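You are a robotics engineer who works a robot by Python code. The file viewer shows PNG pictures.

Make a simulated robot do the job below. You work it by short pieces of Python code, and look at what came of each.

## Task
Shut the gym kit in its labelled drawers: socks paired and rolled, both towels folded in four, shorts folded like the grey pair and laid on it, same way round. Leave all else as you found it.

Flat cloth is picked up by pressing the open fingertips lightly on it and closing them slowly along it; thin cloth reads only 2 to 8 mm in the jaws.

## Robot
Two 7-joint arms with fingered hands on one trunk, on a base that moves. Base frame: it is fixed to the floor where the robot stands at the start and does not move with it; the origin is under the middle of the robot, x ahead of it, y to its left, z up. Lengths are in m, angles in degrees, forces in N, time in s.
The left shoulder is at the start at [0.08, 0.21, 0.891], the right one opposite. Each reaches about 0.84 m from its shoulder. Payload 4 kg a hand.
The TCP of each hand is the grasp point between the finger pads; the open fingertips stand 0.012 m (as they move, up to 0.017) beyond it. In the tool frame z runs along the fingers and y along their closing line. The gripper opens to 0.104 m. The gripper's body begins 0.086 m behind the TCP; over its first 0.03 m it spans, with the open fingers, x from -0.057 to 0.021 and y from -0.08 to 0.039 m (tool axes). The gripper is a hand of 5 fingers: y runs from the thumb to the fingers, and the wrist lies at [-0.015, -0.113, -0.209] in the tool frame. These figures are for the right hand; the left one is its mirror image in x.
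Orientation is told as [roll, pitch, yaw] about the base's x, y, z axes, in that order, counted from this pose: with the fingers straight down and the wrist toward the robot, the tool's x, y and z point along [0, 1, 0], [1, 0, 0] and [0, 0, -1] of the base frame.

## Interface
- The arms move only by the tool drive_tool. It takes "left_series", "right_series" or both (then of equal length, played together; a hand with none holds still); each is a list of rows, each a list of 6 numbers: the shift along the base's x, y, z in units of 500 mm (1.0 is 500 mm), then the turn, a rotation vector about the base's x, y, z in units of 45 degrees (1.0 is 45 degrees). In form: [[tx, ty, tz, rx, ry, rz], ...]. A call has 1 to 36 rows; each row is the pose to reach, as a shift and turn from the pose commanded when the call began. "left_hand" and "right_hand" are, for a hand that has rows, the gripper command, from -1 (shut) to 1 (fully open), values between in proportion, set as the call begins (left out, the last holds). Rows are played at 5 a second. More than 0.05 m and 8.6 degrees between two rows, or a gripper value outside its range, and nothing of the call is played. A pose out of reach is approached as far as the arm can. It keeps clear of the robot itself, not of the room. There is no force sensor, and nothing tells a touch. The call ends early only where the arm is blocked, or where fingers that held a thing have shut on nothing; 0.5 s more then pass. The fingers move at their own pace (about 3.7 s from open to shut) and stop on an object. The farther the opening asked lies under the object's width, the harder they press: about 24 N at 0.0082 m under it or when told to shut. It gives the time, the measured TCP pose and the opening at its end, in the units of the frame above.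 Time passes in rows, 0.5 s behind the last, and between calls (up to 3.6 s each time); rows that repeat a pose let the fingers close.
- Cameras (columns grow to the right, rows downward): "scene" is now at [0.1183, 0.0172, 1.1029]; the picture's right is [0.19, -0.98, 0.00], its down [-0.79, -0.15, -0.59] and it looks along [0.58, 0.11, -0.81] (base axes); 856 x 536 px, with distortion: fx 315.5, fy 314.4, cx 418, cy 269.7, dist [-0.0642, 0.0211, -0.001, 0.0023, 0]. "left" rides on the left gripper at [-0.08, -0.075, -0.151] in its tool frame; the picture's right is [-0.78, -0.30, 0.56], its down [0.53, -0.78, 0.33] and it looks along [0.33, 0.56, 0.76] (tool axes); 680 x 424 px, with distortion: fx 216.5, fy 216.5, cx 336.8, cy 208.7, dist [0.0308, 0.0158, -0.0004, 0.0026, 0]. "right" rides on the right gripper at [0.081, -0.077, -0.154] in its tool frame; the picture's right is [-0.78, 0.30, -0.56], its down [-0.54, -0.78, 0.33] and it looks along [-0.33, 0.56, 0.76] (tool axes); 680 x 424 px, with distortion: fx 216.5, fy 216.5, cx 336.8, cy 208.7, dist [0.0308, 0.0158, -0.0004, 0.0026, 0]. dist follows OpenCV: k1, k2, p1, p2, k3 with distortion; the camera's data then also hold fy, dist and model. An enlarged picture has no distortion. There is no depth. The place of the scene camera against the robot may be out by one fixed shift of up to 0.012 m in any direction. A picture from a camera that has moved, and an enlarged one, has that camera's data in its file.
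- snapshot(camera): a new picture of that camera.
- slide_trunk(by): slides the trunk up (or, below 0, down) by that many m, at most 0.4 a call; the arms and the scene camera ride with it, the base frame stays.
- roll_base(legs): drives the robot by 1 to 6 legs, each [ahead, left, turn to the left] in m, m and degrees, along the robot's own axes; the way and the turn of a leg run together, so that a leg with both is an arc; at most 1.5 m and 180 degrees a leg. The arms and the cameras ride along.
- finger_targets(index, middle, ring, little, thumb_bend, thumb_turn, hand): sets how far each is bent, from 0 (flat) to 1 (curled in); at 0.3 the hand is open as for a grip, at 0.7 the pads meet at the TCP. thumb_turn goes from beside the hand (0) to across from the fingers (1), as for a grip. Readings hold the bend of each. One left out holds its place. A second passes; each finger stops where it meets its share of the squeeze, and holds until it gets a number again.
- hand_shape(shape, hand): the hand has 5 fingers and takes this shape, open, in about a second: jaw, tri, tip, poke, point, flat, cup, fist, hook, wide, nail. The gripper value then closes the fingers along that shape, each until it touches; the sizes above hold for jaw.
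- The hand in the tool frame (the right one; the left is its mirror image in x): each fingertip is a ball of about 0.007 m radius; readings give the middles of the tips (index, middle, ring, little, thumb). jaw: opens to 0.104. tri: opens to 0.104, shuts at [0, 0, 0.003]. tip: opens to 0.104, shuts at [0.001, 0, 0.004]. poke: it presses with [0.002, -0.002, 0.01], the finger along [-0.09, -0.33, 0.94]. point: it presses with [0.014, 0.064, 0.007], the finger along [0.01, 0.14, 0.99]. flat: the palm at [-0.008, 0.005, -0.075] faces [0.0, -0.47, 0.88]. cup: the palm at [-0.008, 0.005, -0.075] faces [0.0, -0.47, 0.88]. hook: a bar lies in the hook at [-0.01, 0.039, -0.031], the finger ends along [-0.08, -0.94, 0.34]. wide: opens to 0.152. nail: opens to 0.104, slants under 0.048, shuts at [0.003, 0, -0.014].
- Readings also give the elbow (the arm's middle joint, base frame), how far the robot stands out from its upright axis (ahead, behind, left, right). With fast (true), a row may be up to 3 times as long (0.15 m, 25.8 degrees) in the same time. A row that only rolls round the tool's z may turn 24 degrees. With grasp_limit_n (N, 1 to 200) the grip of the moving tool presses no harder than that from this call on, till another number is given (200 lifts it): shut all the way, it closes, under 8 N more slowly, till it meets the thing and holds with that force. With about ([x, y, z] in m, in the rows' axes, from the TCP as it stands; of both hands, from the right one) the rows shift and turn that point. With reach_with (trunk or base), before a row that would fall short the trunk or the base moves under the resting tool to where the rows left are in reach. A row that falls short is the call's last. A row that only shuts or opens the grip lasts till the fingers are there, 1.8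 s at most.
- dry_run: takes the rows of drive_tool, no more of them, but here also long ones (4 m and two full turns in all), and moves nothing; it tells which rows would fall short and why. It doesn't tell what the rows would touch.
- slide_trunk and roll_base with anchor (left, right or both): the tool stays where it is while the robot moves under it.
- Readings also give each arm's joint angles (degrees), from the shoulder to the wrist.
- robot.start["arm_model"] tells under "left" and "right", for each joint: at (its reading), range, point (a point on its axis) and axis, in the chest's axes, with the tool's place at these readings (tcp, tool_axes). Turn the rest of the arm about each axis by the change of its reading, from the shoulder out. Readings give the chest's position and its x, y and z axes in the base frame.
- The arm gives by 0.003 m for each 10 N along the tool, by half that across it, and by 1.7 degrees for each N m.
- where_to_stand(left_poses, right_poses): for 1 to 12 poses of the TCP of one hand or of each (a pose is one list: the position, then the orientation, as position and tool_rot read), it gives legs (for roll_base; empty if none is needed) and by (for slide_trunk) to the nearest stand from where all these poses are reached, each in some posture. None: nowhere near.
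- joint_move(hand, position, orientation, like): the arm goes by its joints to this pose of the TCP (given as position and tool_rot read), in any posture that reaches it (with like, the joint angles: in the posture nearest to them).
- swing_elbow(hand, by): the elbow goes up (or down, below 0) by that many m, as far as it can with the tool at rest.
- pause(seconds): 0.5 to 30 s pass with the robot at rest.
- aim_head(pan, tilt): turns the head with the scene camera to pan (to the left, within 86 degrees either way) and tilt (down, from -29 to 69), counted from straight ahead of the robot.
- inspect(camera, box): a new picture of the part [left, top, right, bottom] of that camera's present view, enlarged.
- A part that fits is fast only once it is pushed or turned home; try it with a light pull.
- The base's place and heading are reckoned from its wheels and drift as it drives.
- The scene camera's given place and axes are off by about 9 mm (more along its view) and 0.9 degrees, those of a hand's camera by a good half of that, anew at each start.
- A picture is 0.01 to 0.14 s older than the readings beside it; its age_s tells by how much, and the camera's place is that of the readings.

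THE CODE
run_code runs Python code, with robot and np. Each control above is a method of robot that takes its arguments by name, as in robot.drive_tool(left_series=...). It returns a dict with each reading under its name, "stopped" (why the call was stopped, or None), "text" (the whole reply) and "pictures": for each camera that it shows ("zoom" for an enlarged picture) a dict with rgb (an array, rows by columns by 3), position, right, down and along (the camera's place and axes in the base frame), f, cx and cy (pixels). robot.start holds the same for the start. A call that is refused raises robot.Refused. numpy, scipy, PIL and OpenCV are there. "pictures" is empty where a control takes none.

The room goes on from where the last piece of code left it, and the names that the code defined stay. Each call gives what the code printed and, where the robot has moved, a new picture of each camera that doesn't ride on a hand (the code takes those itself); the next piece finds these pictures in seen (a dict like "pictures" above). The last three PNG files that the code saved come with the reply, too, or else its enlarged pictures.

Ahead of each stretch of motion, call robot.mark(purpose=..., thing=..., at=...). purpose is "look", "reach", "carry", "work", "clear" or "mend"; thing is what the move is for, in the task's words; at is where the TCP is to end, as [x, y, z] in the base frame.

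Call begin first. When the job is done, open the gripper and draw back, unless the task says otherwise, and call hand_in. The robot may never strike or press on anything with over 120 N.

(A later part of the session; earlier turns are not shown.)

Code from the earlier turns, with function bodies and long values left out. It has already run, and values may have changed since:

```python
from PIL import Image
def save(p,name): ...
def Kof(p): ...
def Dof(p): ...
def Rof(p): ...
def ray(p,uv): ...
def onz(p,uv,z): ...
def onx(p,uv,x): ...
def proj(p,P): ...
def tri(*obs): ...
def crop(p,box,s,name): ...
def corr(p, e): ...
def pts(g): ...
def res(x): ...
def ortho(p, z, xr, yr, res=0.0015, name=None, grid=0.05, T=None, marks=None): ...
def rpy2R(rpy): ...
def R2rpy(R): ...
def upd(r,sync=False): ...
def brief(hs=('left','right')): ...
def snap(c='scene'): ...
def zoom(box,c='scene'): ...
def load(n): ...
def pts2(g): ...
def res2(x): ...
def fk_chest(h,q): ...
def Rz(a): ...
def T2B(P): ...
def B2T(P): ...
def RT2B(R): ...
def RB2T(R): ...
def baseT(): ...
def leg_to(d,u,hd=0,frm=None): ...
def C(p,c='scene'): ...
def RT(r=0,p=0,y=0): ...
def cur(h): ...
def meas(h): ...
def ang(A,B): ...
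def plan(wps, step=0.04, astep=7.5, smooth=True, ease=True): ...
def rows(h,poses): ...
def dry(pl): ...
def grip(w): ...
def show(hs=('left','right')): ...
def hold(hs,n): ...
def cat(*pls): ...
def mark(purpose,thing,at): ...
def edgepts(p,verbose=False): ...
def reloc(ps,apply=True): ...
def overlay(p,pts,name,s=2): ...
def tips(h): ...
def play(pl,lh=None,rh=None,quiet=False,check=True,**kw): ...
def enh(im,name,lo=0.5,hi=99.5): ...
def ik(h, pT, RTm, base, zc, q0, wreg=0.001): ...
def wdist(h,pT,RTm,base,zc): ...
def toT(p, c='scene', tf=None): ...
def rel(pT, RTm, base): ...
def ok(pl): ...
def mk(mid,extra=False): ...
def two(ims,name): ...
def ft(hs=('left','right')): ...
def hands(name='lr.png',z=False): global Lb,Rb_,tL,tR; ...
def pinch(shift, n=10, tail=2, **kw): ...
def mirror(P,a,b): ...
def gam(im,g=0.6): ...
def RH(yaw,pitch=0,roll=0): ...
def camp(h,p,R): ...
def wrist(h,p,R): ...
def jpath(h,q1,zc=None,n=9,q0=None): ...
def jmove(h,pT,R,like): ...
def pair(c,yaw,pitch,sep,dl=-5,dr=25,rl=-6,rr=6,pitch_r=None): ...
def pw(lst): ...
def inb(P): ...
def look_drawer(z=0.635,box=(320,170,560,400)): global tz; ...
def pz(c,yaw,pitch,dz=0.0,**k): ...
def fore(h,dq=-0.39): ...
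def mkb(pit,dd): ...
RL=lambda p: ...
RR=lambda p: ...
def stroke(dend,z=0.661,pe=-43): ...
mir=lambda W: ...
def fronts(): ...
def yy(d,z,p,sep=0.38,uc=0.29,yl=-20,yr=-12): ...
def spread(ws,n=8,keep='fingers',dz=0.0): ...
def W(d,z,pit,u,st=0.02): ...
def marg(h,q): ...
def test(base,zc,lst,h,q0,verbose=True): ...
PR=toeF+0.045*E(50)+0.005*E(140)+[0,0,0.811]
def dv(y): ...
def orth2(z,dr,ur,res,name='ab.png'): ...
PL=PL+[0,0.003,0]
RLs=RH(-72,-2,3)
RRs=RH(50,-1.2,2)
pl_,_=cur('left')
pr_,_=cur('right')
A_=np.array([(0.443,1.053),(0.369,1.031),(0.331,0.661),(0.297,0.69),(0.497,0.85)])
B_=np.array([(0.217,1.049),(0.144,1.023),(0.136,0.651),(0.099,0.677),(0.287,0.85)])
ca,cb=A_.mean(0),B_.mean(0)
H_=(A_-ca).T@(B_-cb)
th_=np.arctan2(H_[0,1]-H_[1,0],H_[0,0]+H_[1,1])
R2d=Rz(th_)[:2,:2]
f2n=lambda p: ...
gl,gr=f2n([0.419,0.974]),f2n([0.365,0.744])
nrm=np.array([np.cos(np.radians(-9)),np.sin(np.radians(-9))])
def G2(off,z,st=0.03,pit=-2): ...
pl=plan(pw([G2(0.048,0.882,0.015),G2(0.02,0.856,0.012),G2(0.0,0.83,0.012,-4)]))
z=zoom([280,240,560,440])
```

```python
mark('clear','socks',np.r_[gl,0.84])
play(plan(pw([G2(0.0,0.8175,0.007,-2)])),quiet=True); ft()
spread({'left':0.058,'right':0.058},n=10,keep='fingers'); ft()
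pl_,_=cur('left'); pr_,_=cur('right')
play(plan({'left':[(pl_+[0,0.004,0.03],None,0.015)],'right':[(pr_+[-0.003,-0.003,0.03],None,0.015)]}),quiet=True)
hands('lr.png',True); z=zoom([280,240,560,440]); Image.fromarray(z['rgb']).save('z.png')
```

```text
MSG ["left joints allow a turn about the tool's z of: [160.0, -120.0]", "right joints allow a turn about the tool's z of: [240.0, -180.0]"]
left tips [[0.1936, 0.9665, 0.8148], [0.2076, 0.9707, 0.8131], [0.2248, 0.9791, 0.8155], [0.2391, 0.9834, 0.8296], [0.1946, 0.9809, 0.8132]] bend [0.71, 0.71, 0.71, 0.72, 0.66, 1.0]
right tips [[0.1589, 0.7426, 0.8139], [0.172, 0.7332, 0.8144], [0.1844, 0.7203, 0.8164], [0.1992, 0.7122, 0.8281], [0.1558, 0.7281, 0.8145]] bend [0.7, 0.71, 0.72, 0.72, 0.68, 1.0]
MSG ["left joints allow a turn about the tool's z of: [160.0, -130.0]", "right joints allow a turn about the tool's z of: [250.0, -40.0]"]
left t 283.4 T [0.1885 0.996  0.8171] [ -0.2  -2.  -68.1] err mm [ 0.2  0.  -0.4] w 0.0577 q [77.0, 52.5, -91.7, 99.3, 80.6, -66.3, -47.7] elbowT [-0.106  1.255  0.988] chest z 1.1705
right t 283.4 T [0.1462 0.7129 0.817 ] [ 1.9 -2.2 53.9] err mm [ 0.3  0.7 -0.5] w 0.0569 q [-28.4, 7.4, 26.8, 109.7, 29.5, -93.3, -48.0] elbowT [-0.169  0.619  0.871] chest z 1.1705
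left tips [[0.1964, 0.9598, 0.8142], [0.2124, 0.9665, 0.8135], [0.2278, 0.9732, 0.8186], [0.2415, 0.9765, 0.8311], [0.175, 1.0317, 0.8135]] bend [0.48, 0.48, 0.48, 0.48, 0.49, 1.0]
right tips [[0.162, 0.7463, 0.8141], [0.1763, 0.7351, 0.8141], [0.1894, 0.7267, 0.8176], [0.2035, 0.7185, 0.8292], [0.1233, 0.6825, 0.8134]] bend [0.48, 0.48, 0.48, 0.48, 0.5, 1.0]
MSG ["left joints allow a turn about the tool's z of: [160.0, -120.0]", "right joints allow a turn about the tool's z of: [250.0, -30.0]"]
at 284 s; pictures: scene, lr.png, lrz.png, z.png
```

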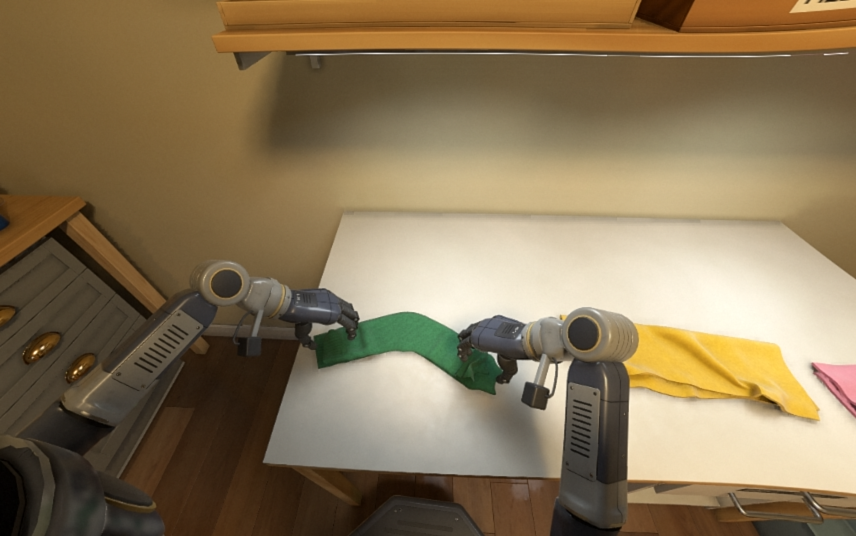

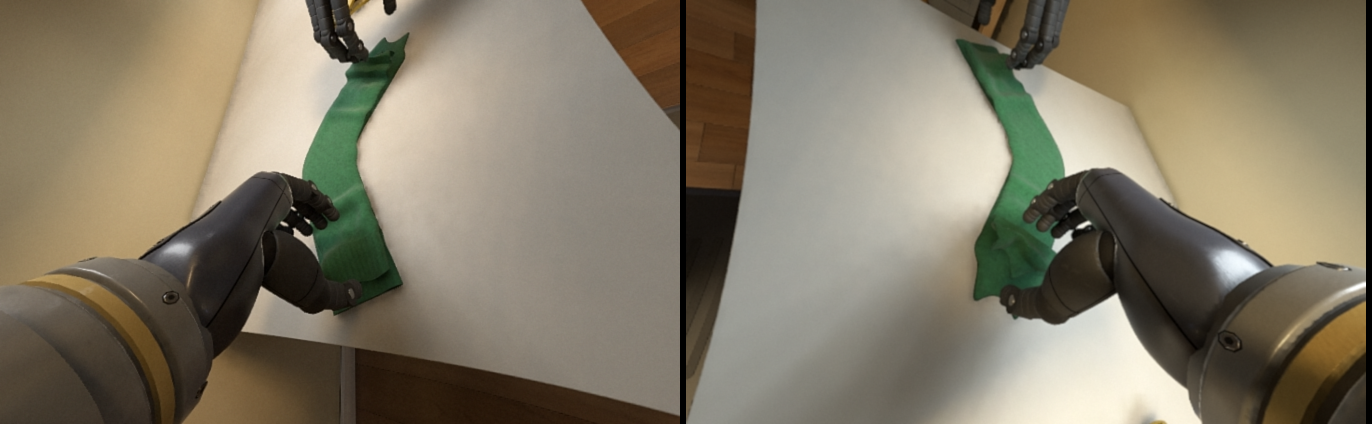

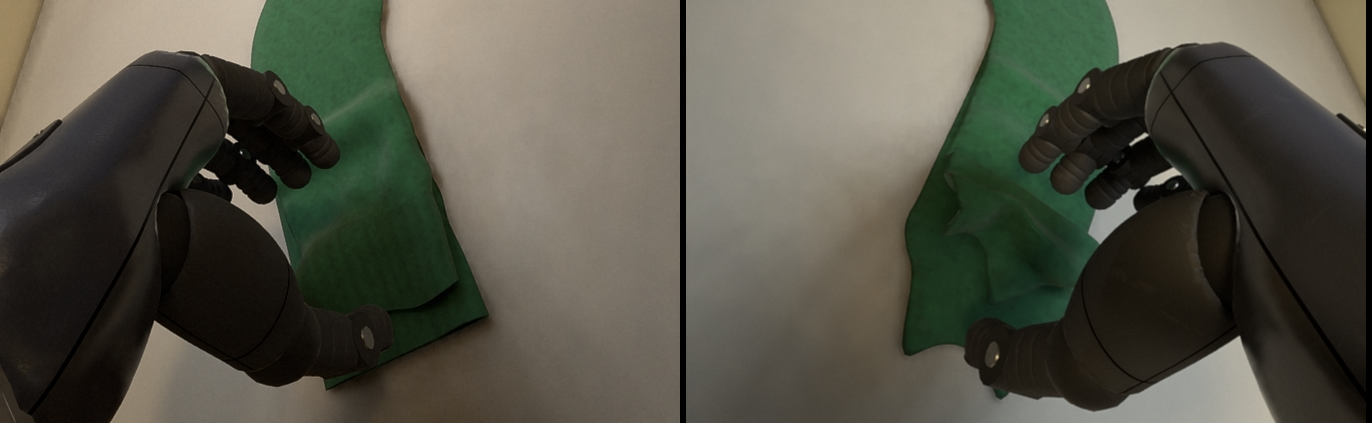

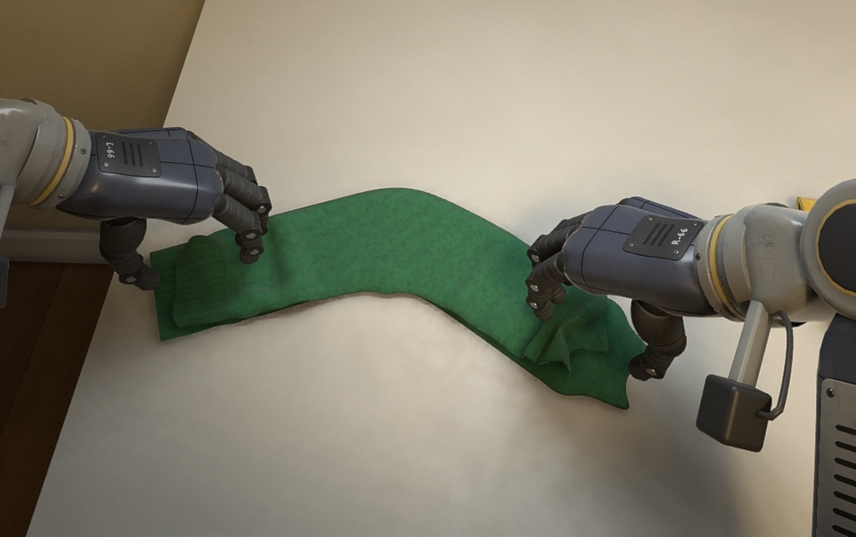

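```python
tz=toT(z); ortho(tz,0.805,(0.04,0.32),(0.62,1.08),0.0005,'o.png'); orth2(0.805,(0.04,0.32),(0.6,0.9),0.0005)
import os; os.remove('/tmp/_a.png')
```

```text
at 284 s; pictures: o.png, ab.png
```

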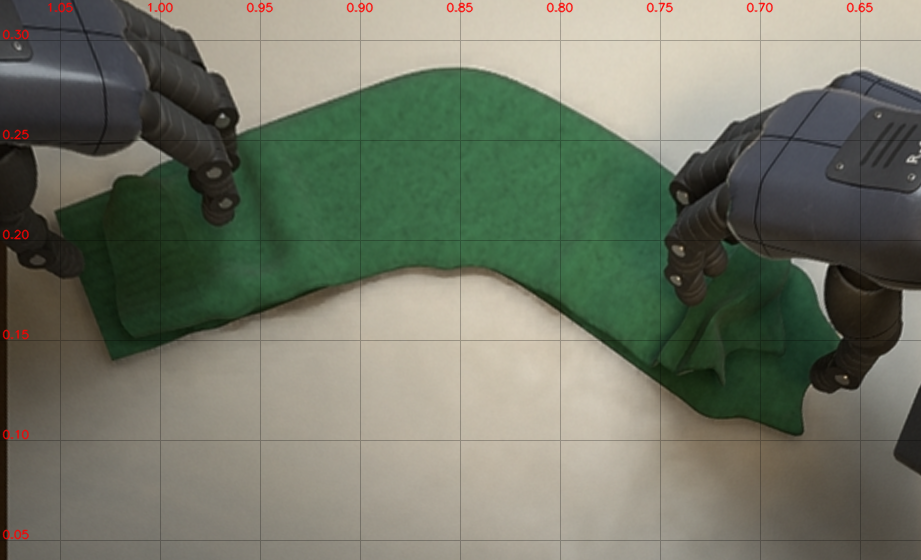

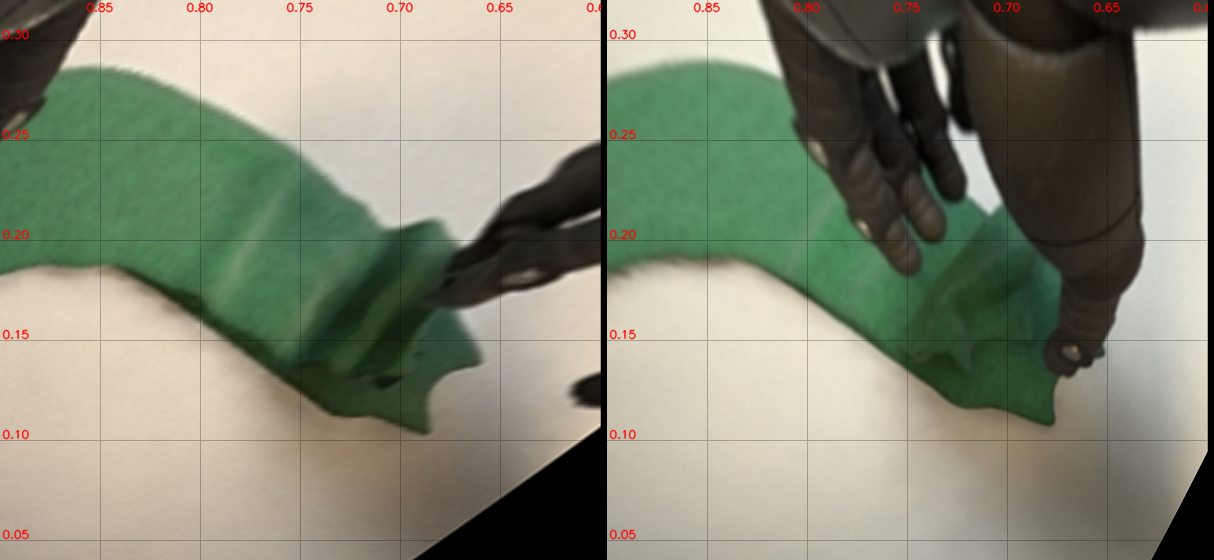

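```python
O_=np.array([0.128,0.675,0.]); 
def SP(s,z,O=None,yaw=54,lat=0.006): 
    O=O_ if O is None else np.array([O[0],O[1],0.]); return O+s*dv(yaw)+lat*dv(yaw+90)+[0,0,z]
RL1=RH(-126,0.7,1)
pl=plan({'left':[([0.19,0.95,0.875],RH(-78,-2,0)),([0.17,0.77,0.872],RH(-116,0,0)),(SP(0.044,0.838),RL1)],
         'right':[([0.135,0.67,0.885],RH(48,-6,2)),([0.14,0.52,0.90],RH(30,-20,0)),([0.14,0.48,0.90],RH(25,-25,0))]},step=0.045)
print(ok(pl))
ext=plan({'left':[([0.19,0.95,0.875],RH(-78,-2,0)),([0.17,0.77,0.872],RH(-116,0,0)),(SP(0.044,0.838),RL1),(SP(0.074,0.812),RL1),(SP(0.09,0.83),RH(-126,-45,1)),(SP(0.14,0.835),RH(-126,-35,1)),(SP(0.1,0.87),RH(-126,0,1)),(SP(0.08,0.83),RH(-126,35,1))]})
print(ok(ext))
```

```text
9 rows: every row is in reach
27 rows: every row is in reach
at 284 s; pictures: scene
```

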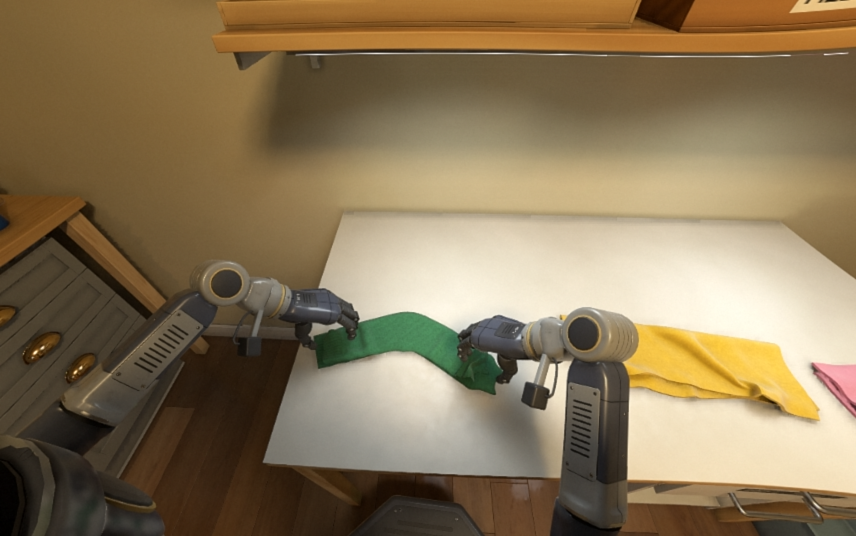

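```python
mark('reach','socks',SP(0.044,0.812))
play(pl,lh=0.06); ft(['left'])
def view3(boxS=(380,290,560,430),name='v.png'):
    global zS,tzS
    hands('lr.png'); zS=zoom(list(boxS)); tzS=toT(zS); Image.fromarray(zS['rgb']).save(name)
view3()
```

```text
MSG ["left joints allow a turn about the tool's z of: [120.0, -150.0]", "right joints allow a turn about the tool's z of: [300.0, -20.0]"]
left t 287.4 T [0.1489 0.714  0.8376] [   0.8    0.7 -126.2] err mm [-0.1 -0.2 -0.4] w 0.0585 q [11.1, 64.1, -81.0, 73.7, 95.2, -73.8, -66.8] elbowT [0.107 1.075 1.037] chest z 1.1701
right t 287.4 T [0.1399 0.4808 0.8997] [  0.1 -25.1  24.8] err mm [-0.1  0.8 -0.3] w 0.0569 q [0.2, 12.1, 55.8, 113.7, 53.9, -103.4, -62.8] elbowT [-0.132  0.615  0.874] chest z 1.1701
left tips [[0.1224, 0.6878, 0.8332], [0.1359, 0.6777, 0.8335], [0.1503, 0.6684, 0.8379], [0.1594, 0.6575, 0.8502], [0.1722, 0.7444, 0.8358]] bend [0.47, 0.47, 0.47, 0.47, 0.49, 1.0]
at 287 s; pictures: scene, lr.png, v.png
```

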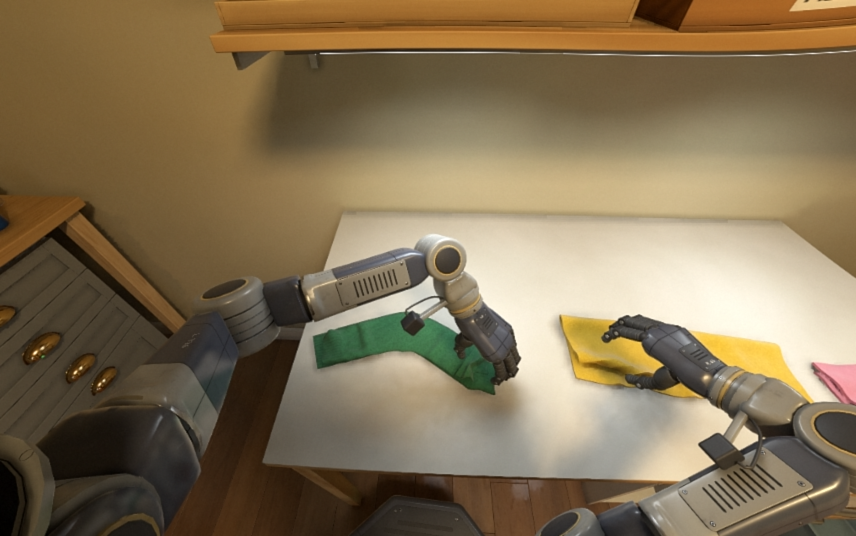

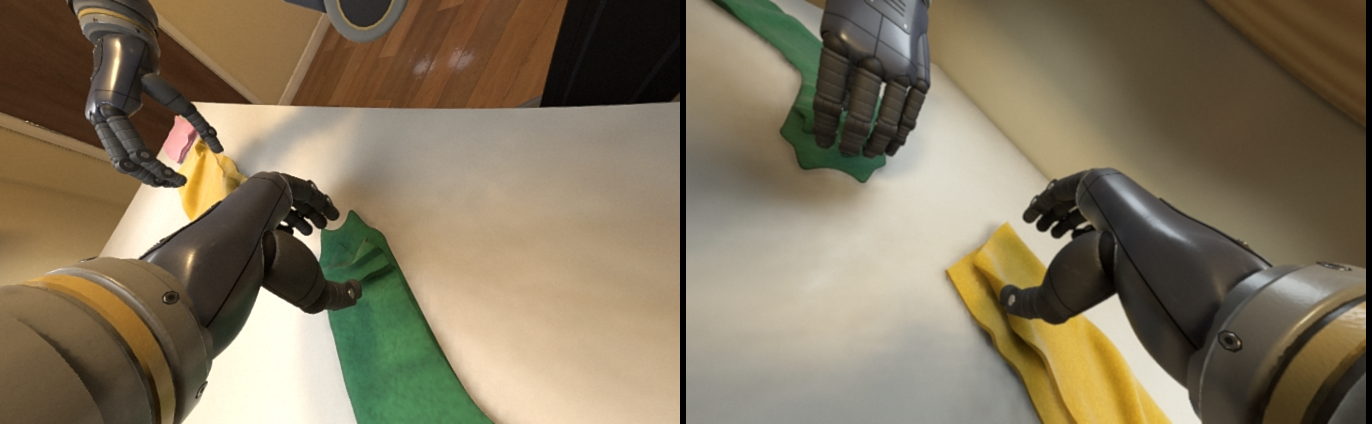

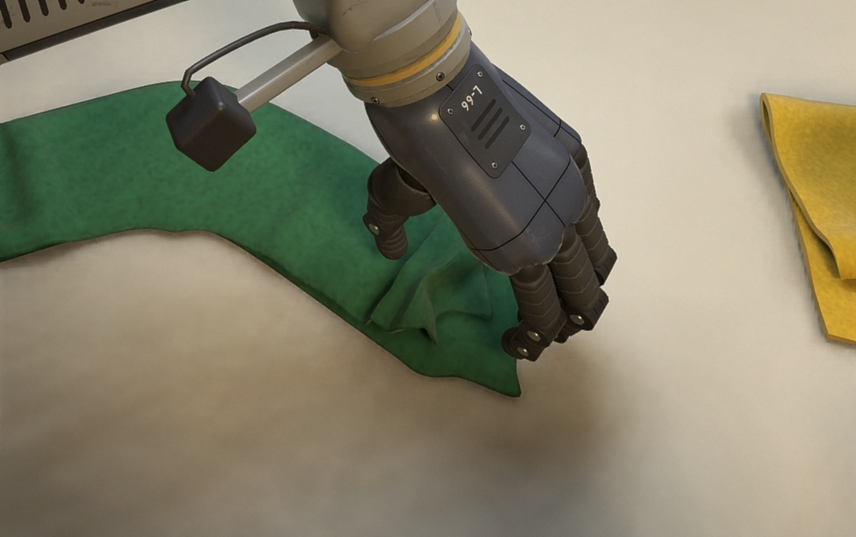

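```python
play(plan({'left':[(SP(0.044,0.8118),RL1,0.009)]}),quiet=True); ft(['left'])
pinch({'left':0.028*dv(54)},n=11,tail=1,quiet=True); ft(['left'])
mark('work','socks',SP(0.092,0.83))
play(plan({'left':[(SP(0.078,0.828),RH(-126,-15,1),0.01),(SP(0.092,0.832),RH(-126,-48,1),0.01)]}))
ft(['left']); view3()
```

```text
MSG ["left joints allow a turn about the tool's z of: [110.0, -150.0]"]
left tips [[0.1224, 0.6883, 0.8088], [0.1359, 0.6782, 0.8091], [0.1503, 0.669, 0.8135], [0.1594, 0.658, 0.8258], [0.1707, 0.7448, 0.8115]] bend [0.47, 0.47, 0.47, 0.47, 0.49, 1.0]
MSG ["left joints allow a turn about the tool's z of: [110.0, -160.0]"]
left tips [[0.1564, 0.7368, 0.8094], [0.1725, 0.7269, 0.8102], [0.1879, 0.7205, 0.8137], [0.1973, 0.71, 0.8275], [0.1706, 0.7454, 0.8118]] bend [0.68, 0.71, 0.72, 0.72, 0.69, 1.0]
MSG ["left joints allow a turn about the tool's z of: [30.0, -270.0]"]
left t 293.5 T [0.1776 0.7534 0.8318] [   1.1  -48.3 -126.1] err mm [ 0.4  0.4 -0.2] w 0.0 q [11.2, 50.3, -61.8, 34.6, 127.7, -98.5, -110.6] elbowT [0.064 1.068 0.971] chest z 1.1698
left tips [[0.1663, 0.7519, 0.8323], [0.1802, 0.7429, 0.8303], [0.2002, 0.7368, 0.8325], [0.216, 0.7357, 0.8422], [0.1788, 0.7579, 0.8235]] bend [0.67, 0.7, 0.72, 0.72, 0.69, 1.0]
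at 294 s; pictures: scene, lr.png, v.png
```

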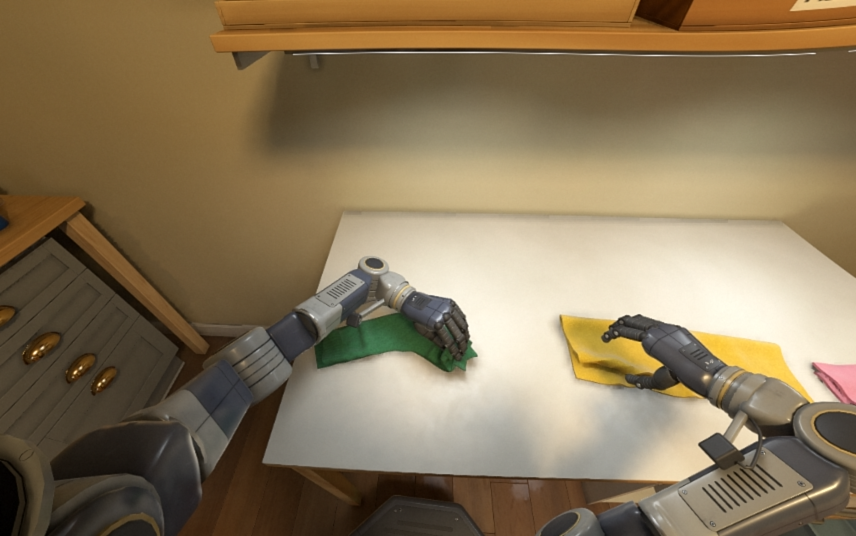

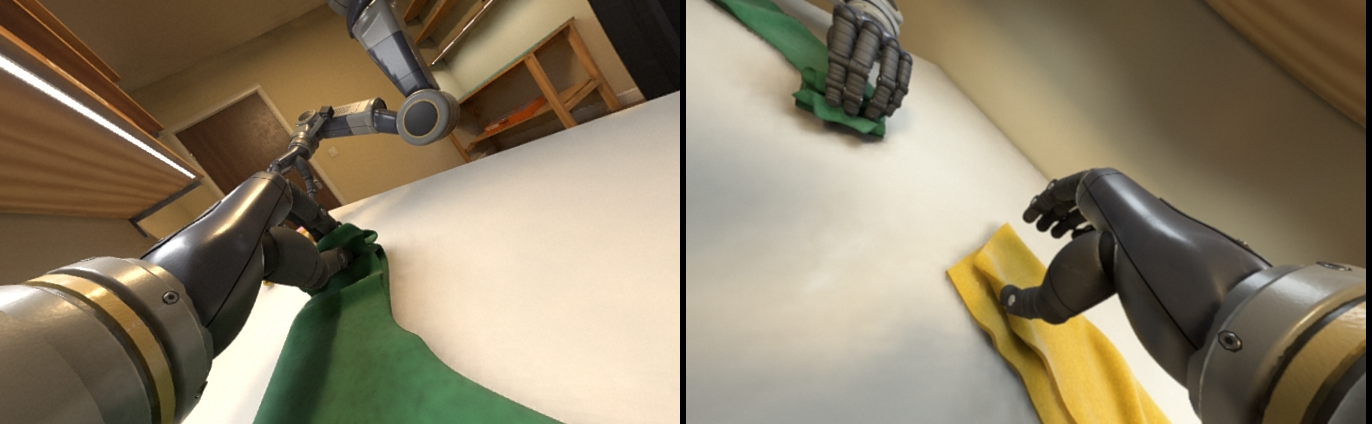

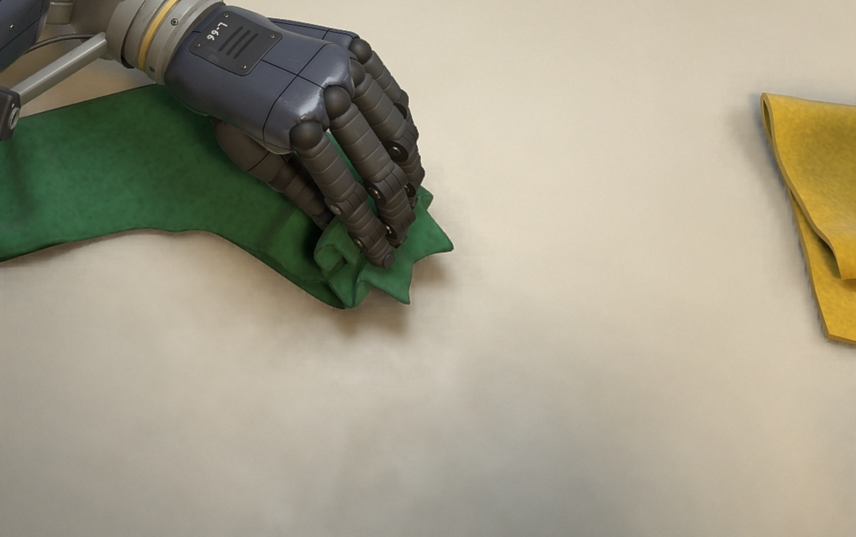

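```python
def release_fwd(O,yaw,s0,z0,pit,w=0.026,out=0.05,lat=0.006,n=5):
    # open with the thumb staying put, then draw the thumb out along the sock
    R=RH(yaw-180,pit,1); p0=SP(s0,z0,O,yaw,lat); p,_=cur('left')
    rows_=[(p+(p0+R[:,1]*w/2*0.8-p)*(i+1)/n,R) for i in range(n)]
    q=rows_[-1][0]
    for i in range(4): rows_.append((q+dv(yaw)*out*(i+1)/4+[0,0,0.001*i],RH(yaw-180,pit+3*(i+1),1)))
    return {'left':rows_}
pl=release_fwd(O_,54,0.102,0.830,-48); print(ok(pl)); play(pl,lh=0.026,quiet=True); ft(['left'])
view3()
```

```text
9 rows: every row is in reach
MSG ["left joints allow a turn about the tool's z of: [40.0, -270.0]"]
left tips [[0.1926, 0.7852, 0.8495], [0.2063, 0.7752, 0.8491], [0.2207, 0.7663, 0.8535], [0.2366, 0.7611, 0.8647], [0.2175, 0.809, 0.8262]] bend [0.6, 0.6, 0.6, 0.6, 0.59, 1.0]
at 296 s; pictures: scene, lr.png, v.png
```

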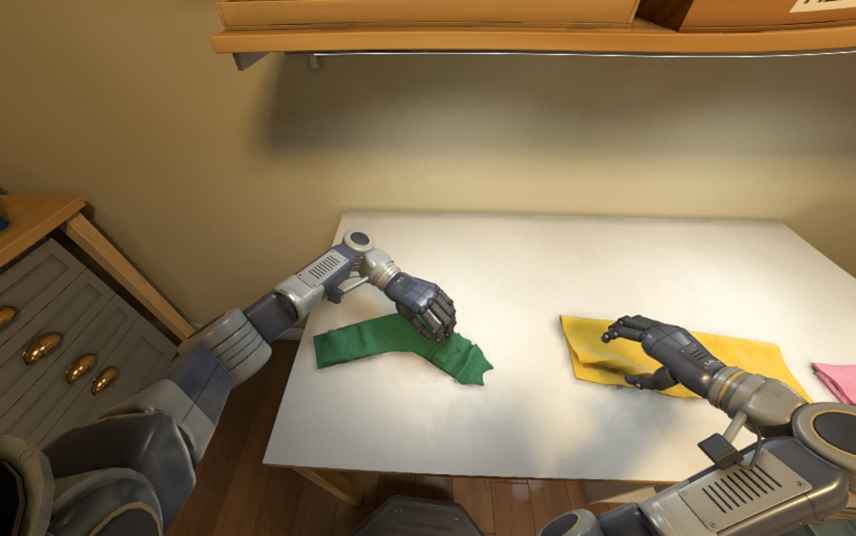

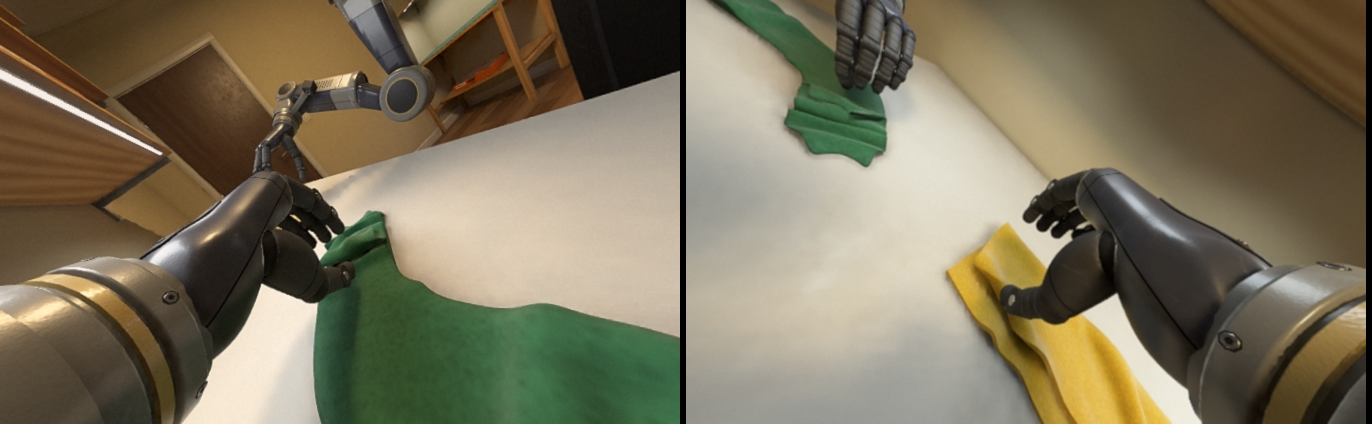

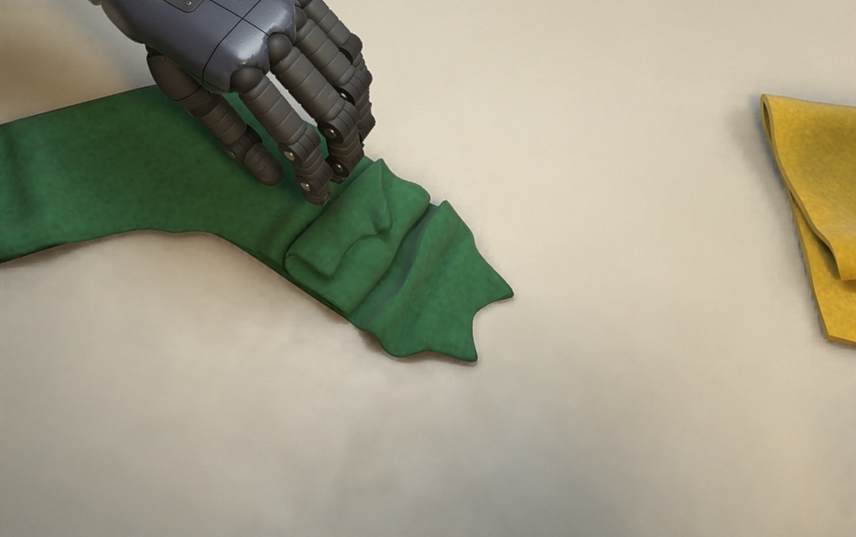

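```python
ortho(tzS,0.806,(0.08,0.28),(0.65,0.87),0.0003,'o.png',grid=0.02)
two([zoom([60,50,260,200],'right')['rgb'][:423],np.array(Image.fromarray(zoom([280,170,480,320],'left')['rgb']))[:423]],'lrz.png')
```

```text
at 296 s; pictures: o.png, lrz.png
```

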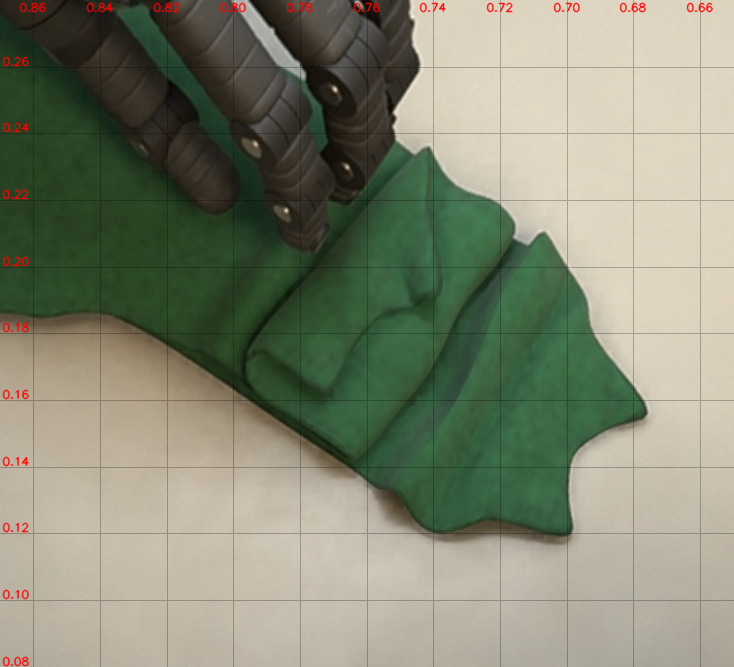

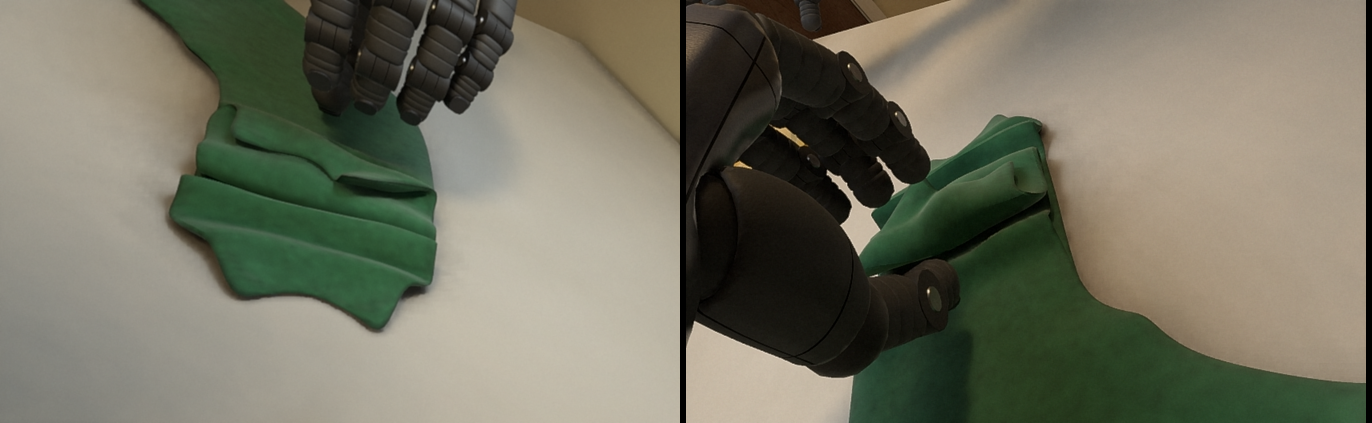

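```python
O2=np.array([0.143,0.698]); Y2=55
RL2=RH(Y2-180,-1,1)
mark('reach','socks',SP(0.025,0.811,O2,Y2))
pl=plan({'left':[(SP(0.115,0.865,O2,Y2),RH(Y2-180,-24,1)),(SP(0.04,0.855,O2,Y2),RH(Y2-180,-4,1)),(SP(0.024,0.83,O2,Y2),RL2,0.015),(SP(0.024,0.8105,O2,Y2),RL2,0.008)]},step=0.03)
play(pl,lh=0.035,quiet=True); ft(['left'])
pinch({'left':0.018*dv(Y2)},n=7,tail=1,quiet=True); ft(['left'])
mark('work','socks',SP(0.115,0.835,O2,Y2))
play(plan({'left':[(SP(0.052,0.835,O2,Y2),RH(Y2-180,-10,1),0.012),(SP(0.085,0.847,O2,Y2),RH(Y2-180,-30,1),0.012),(SP(0.115,0.836,O2,Y2),RH(Y2-180,-46,1),0.012)]}))
ft(['left']); view3((380,280,530,400))
```

```text
MSG ["left joints allow a turn about the tool's z of: [110.0, -160.0]"]
left tips [[0.1335, 0.7048, 0.8092], [0.147, 0.695, 0.8096], [0.1601, 0.6846, 0.8138], [0.1718, 0.6747, 0.8263], [0.1663, 0.743, 0.8094]] bend [0.57, 0.57, 0.57, 0.57, 0.56, 1.0]
MSG ["left joints allow a turn about the tool's z of: [110.0, -160.0]"]
left tips [[0.153, 0.736, 0.8102], [0.1676, 0.7261, 0.8096], [0.1843, 0.7182, 0.8145], [0.1968, 0.7091, 0.8265], [0.1667, 0.7419, 0.8096]] bend [0.69, 0.71, 0.72, 0.72, 0.7, 1.0]
MSG ["left joints allow a turn about the tool's z of: [20.0, -260.0]"]
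left t 302.6 T [0.2041 0.7955 0.8362] [   1.   -46.1 -125.2] err mm [ 0.1 -0.2  0.2] w 0.0 q [13.4, 53.8, -61.5, 29.5, 126.2, -103.5, -112.3] elbowT [0.073 1.078 0.986] chest z 1.1707
left tips [[0.1944, 0.7938, 0.8346], [0.2127, 0.7839, 0.835], [0.2269, 0.7798, 0.8371], [0.2442, 0.7777, 0.8458], [0.2071, 0.7977, 0.8277]] bend [0.68, 0.7, 0.72, 0.72, 0.7, 1.0]
at 303 s; pictures: scene, lr.png, v.png
```

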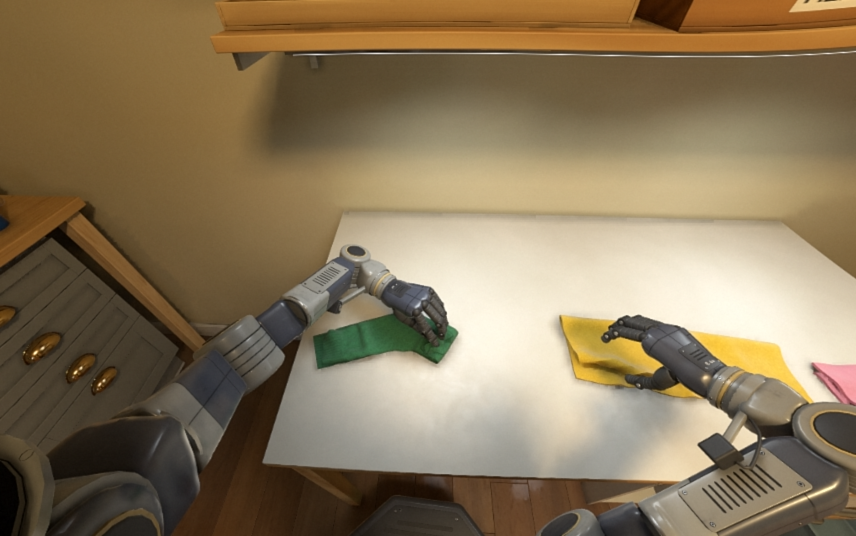

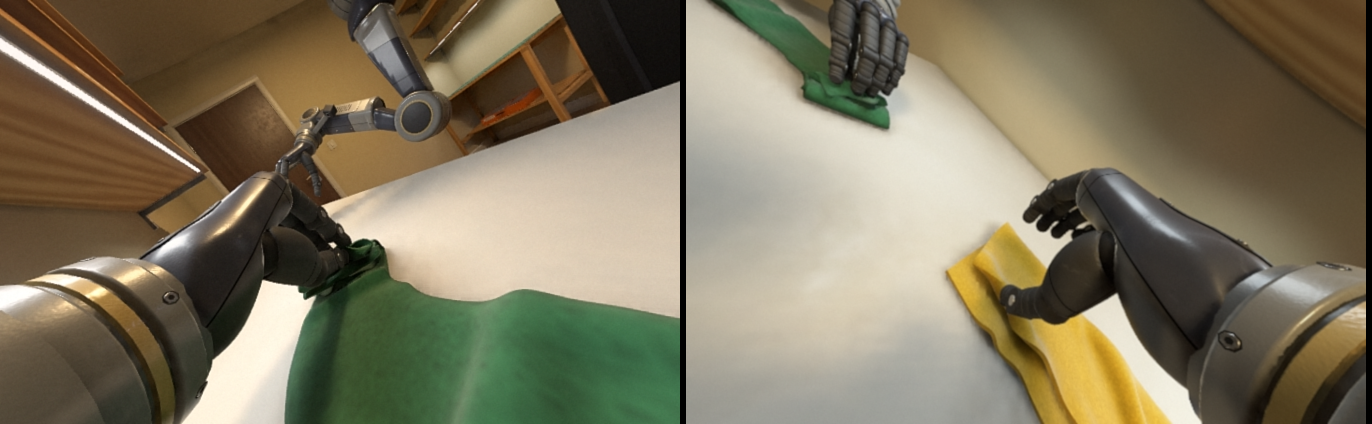

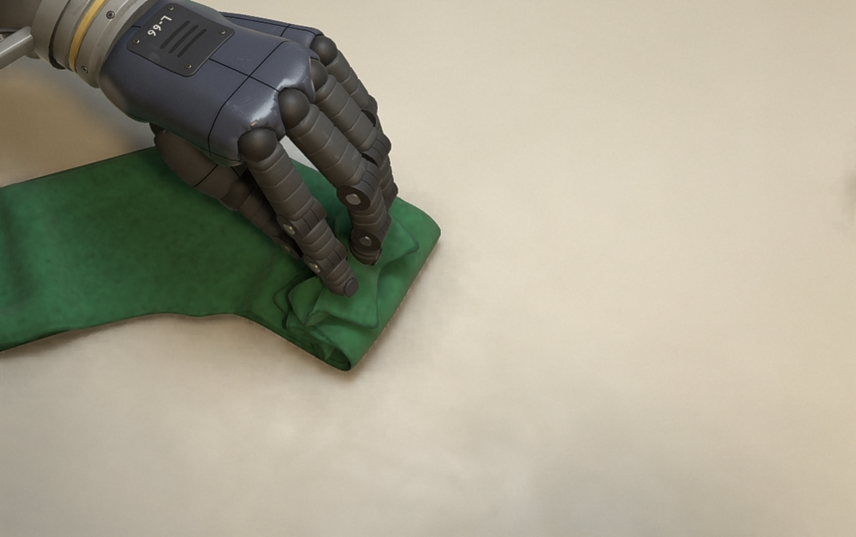

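```python
pl=release_fwd(O2,Y2,0.121,0.830,-46,out=0.045); play(pl,lh=0.026,quiet=True); ft(['left'])
view3((370,280,520,400))
ortho(tzS,0.81,(0.11,0.31),(0.71,0.93),0.0003,'o.png',grid=0.02);
```

```text
MSG ["left joints allow a turn about the tool's z of: [30.0, -270.0]"]
left tips [[0.2135, 0.8206, 0.8478], [0.228, 0.8102, 0.8487], [0.2426, 0.8032, 0.852], [0.2575, 0.7982, 0.8633], [0.2388, 0.8443, 0.8263]] bend [0.6, 0.6, 0.6, 0.6, 0.61, 1.0]
at 307 s; pictures: scene, lr.png, v.png, o.png
```

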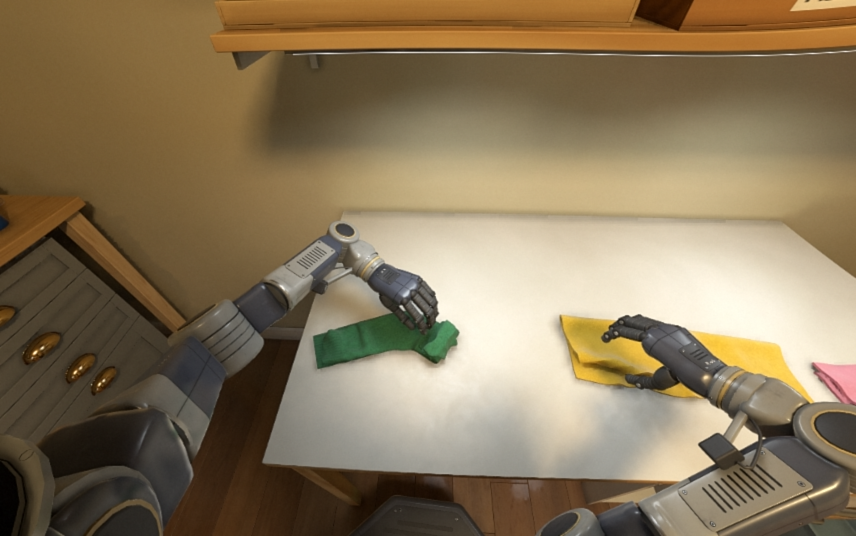

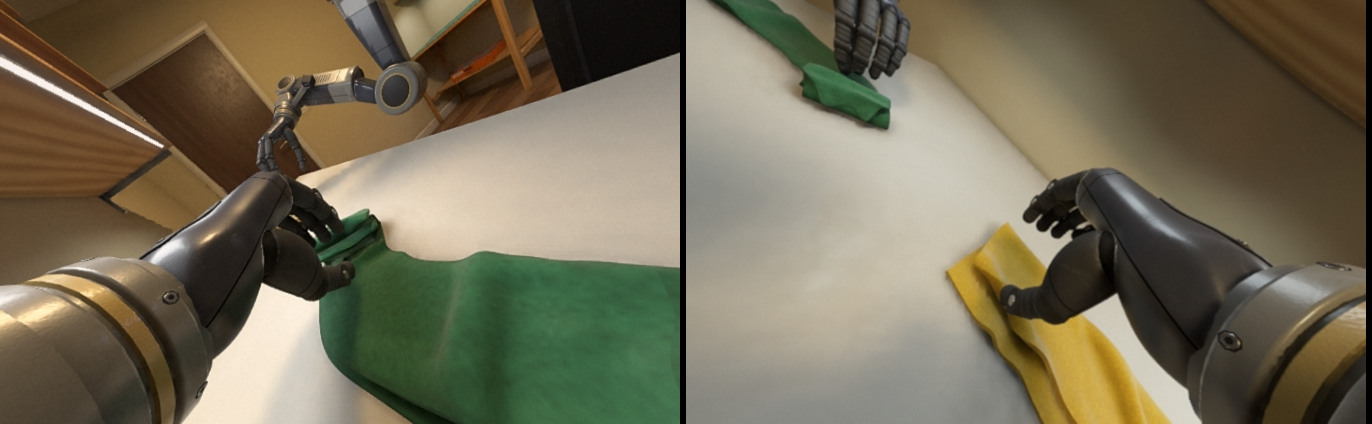

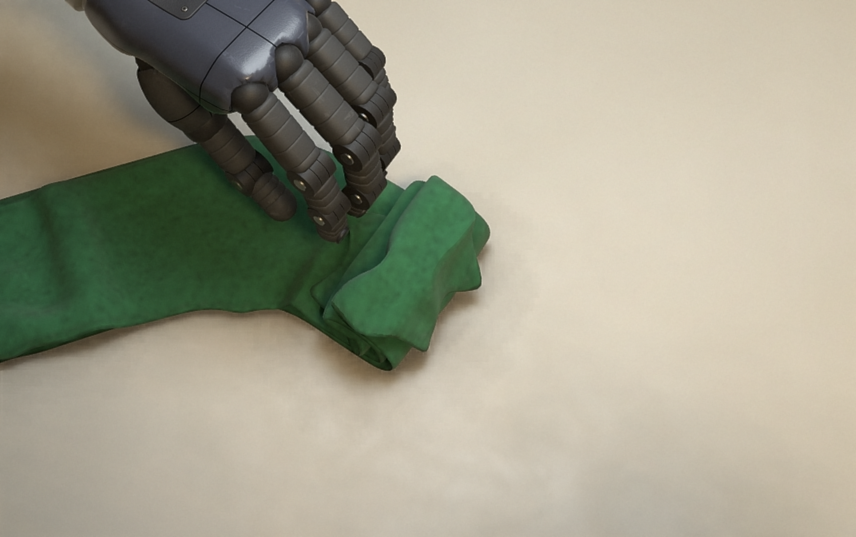

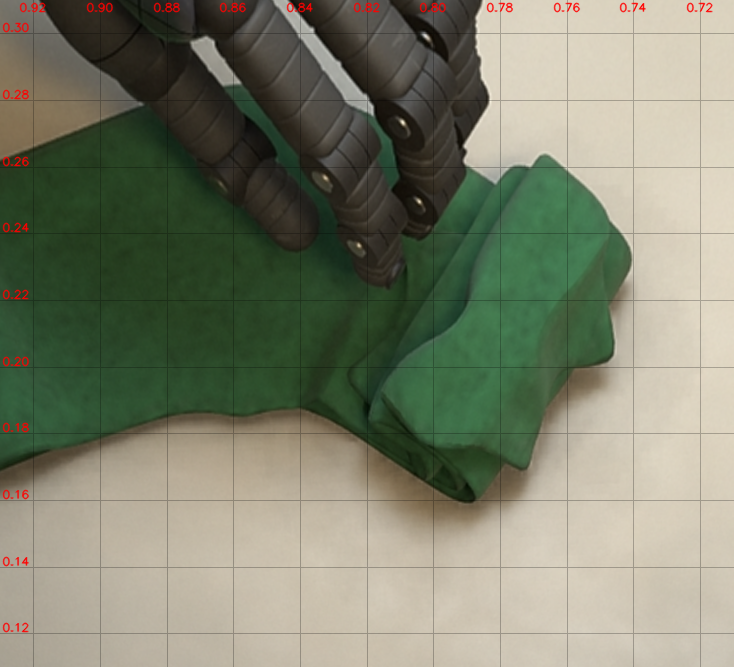

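```python
def tcp_from_f(c,yaw,xf,zf,pit,w,lat=0.008,roll=0):
    # TCP such that the finger tips stand at xf (along the roll's way, from its centre c) and height zf
    R=RH(yaw-180,pit,roll); f=np.array([c[0],c[1],0.])+xf*dv(yaw)+lat*dv(yaw+90)+[0,0,zf]
    return f-R@np.array([0,w/2+0.007,0.004]),R
def roll_grip(c,yaw,a,w0,w1,p0=20,p1=33,zf=0.8082,via=None,go=True,roll=-1,lat=0.008):
    A=tcp_from_f(c,yaw,-a/2-0.022,0.83,p0,w0,lat,roll); B=tcp_from_f(c,yaw,-a/2-0.015,zf,p0,w0,lat,roll)
    p,R=cur('left'); top=max(A[0][2]+0.022,p[2]+0.02)
    mid=((p+A[0])/2*[1,1,0]+[0,0,top],RH(yaw-180,-8,roll))
    pl=plan({'left':(via or [])+[mid,(A[0],A[1],0.02),(B[0],B[1],0.009)]},step=0.03)
    n=int(round((w0-w1)/0.028*5))+1
    rows_=[]
    for i in range(n+1):
        t=min(1,(i+1)/n); w=w0+(w1-w0)*t; pit=p0+(p1-p0)*t
        xe=-(w1/2+0.007)*np.cos(np.radians(p1))
        rows_.append(tcp_from_f(c,yaw,(-a/2-0.015)*(1-t)+xe*t,zf+0.001*t,pit,w,lat,roll))
    return pl,{'left':rows_}
c3=(0.209,0.785)
p1_,p2_=roll_grip(c3,56,0.047,0.062,0.018)
print(ok(cat(p1_,p2_)))
mark('reach','socks',p2_['left'][-1][0])
play(p1_,lh=0.062,quiet=True); ft(['left'])
view3((370,280,520,400))
```

```text
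21 rows: every row is in reach
MSG ["left joints allow a turn about the tool's z of: [110.0, -140.0]"]
left tips [[0.176, 0.7606, 0.8077], [0.1892, 0.752, 0.8075], [0.2031, 0.7403, 0.8114], [0.2106, 0.7271, 0.8212], [0.2208, 0.8171, 0.835]] bend [0.46, 0.46, 0.46, 0.46, 0.46, 1.0]
at 310 s; pictures: scene, lr.png, v.png
```

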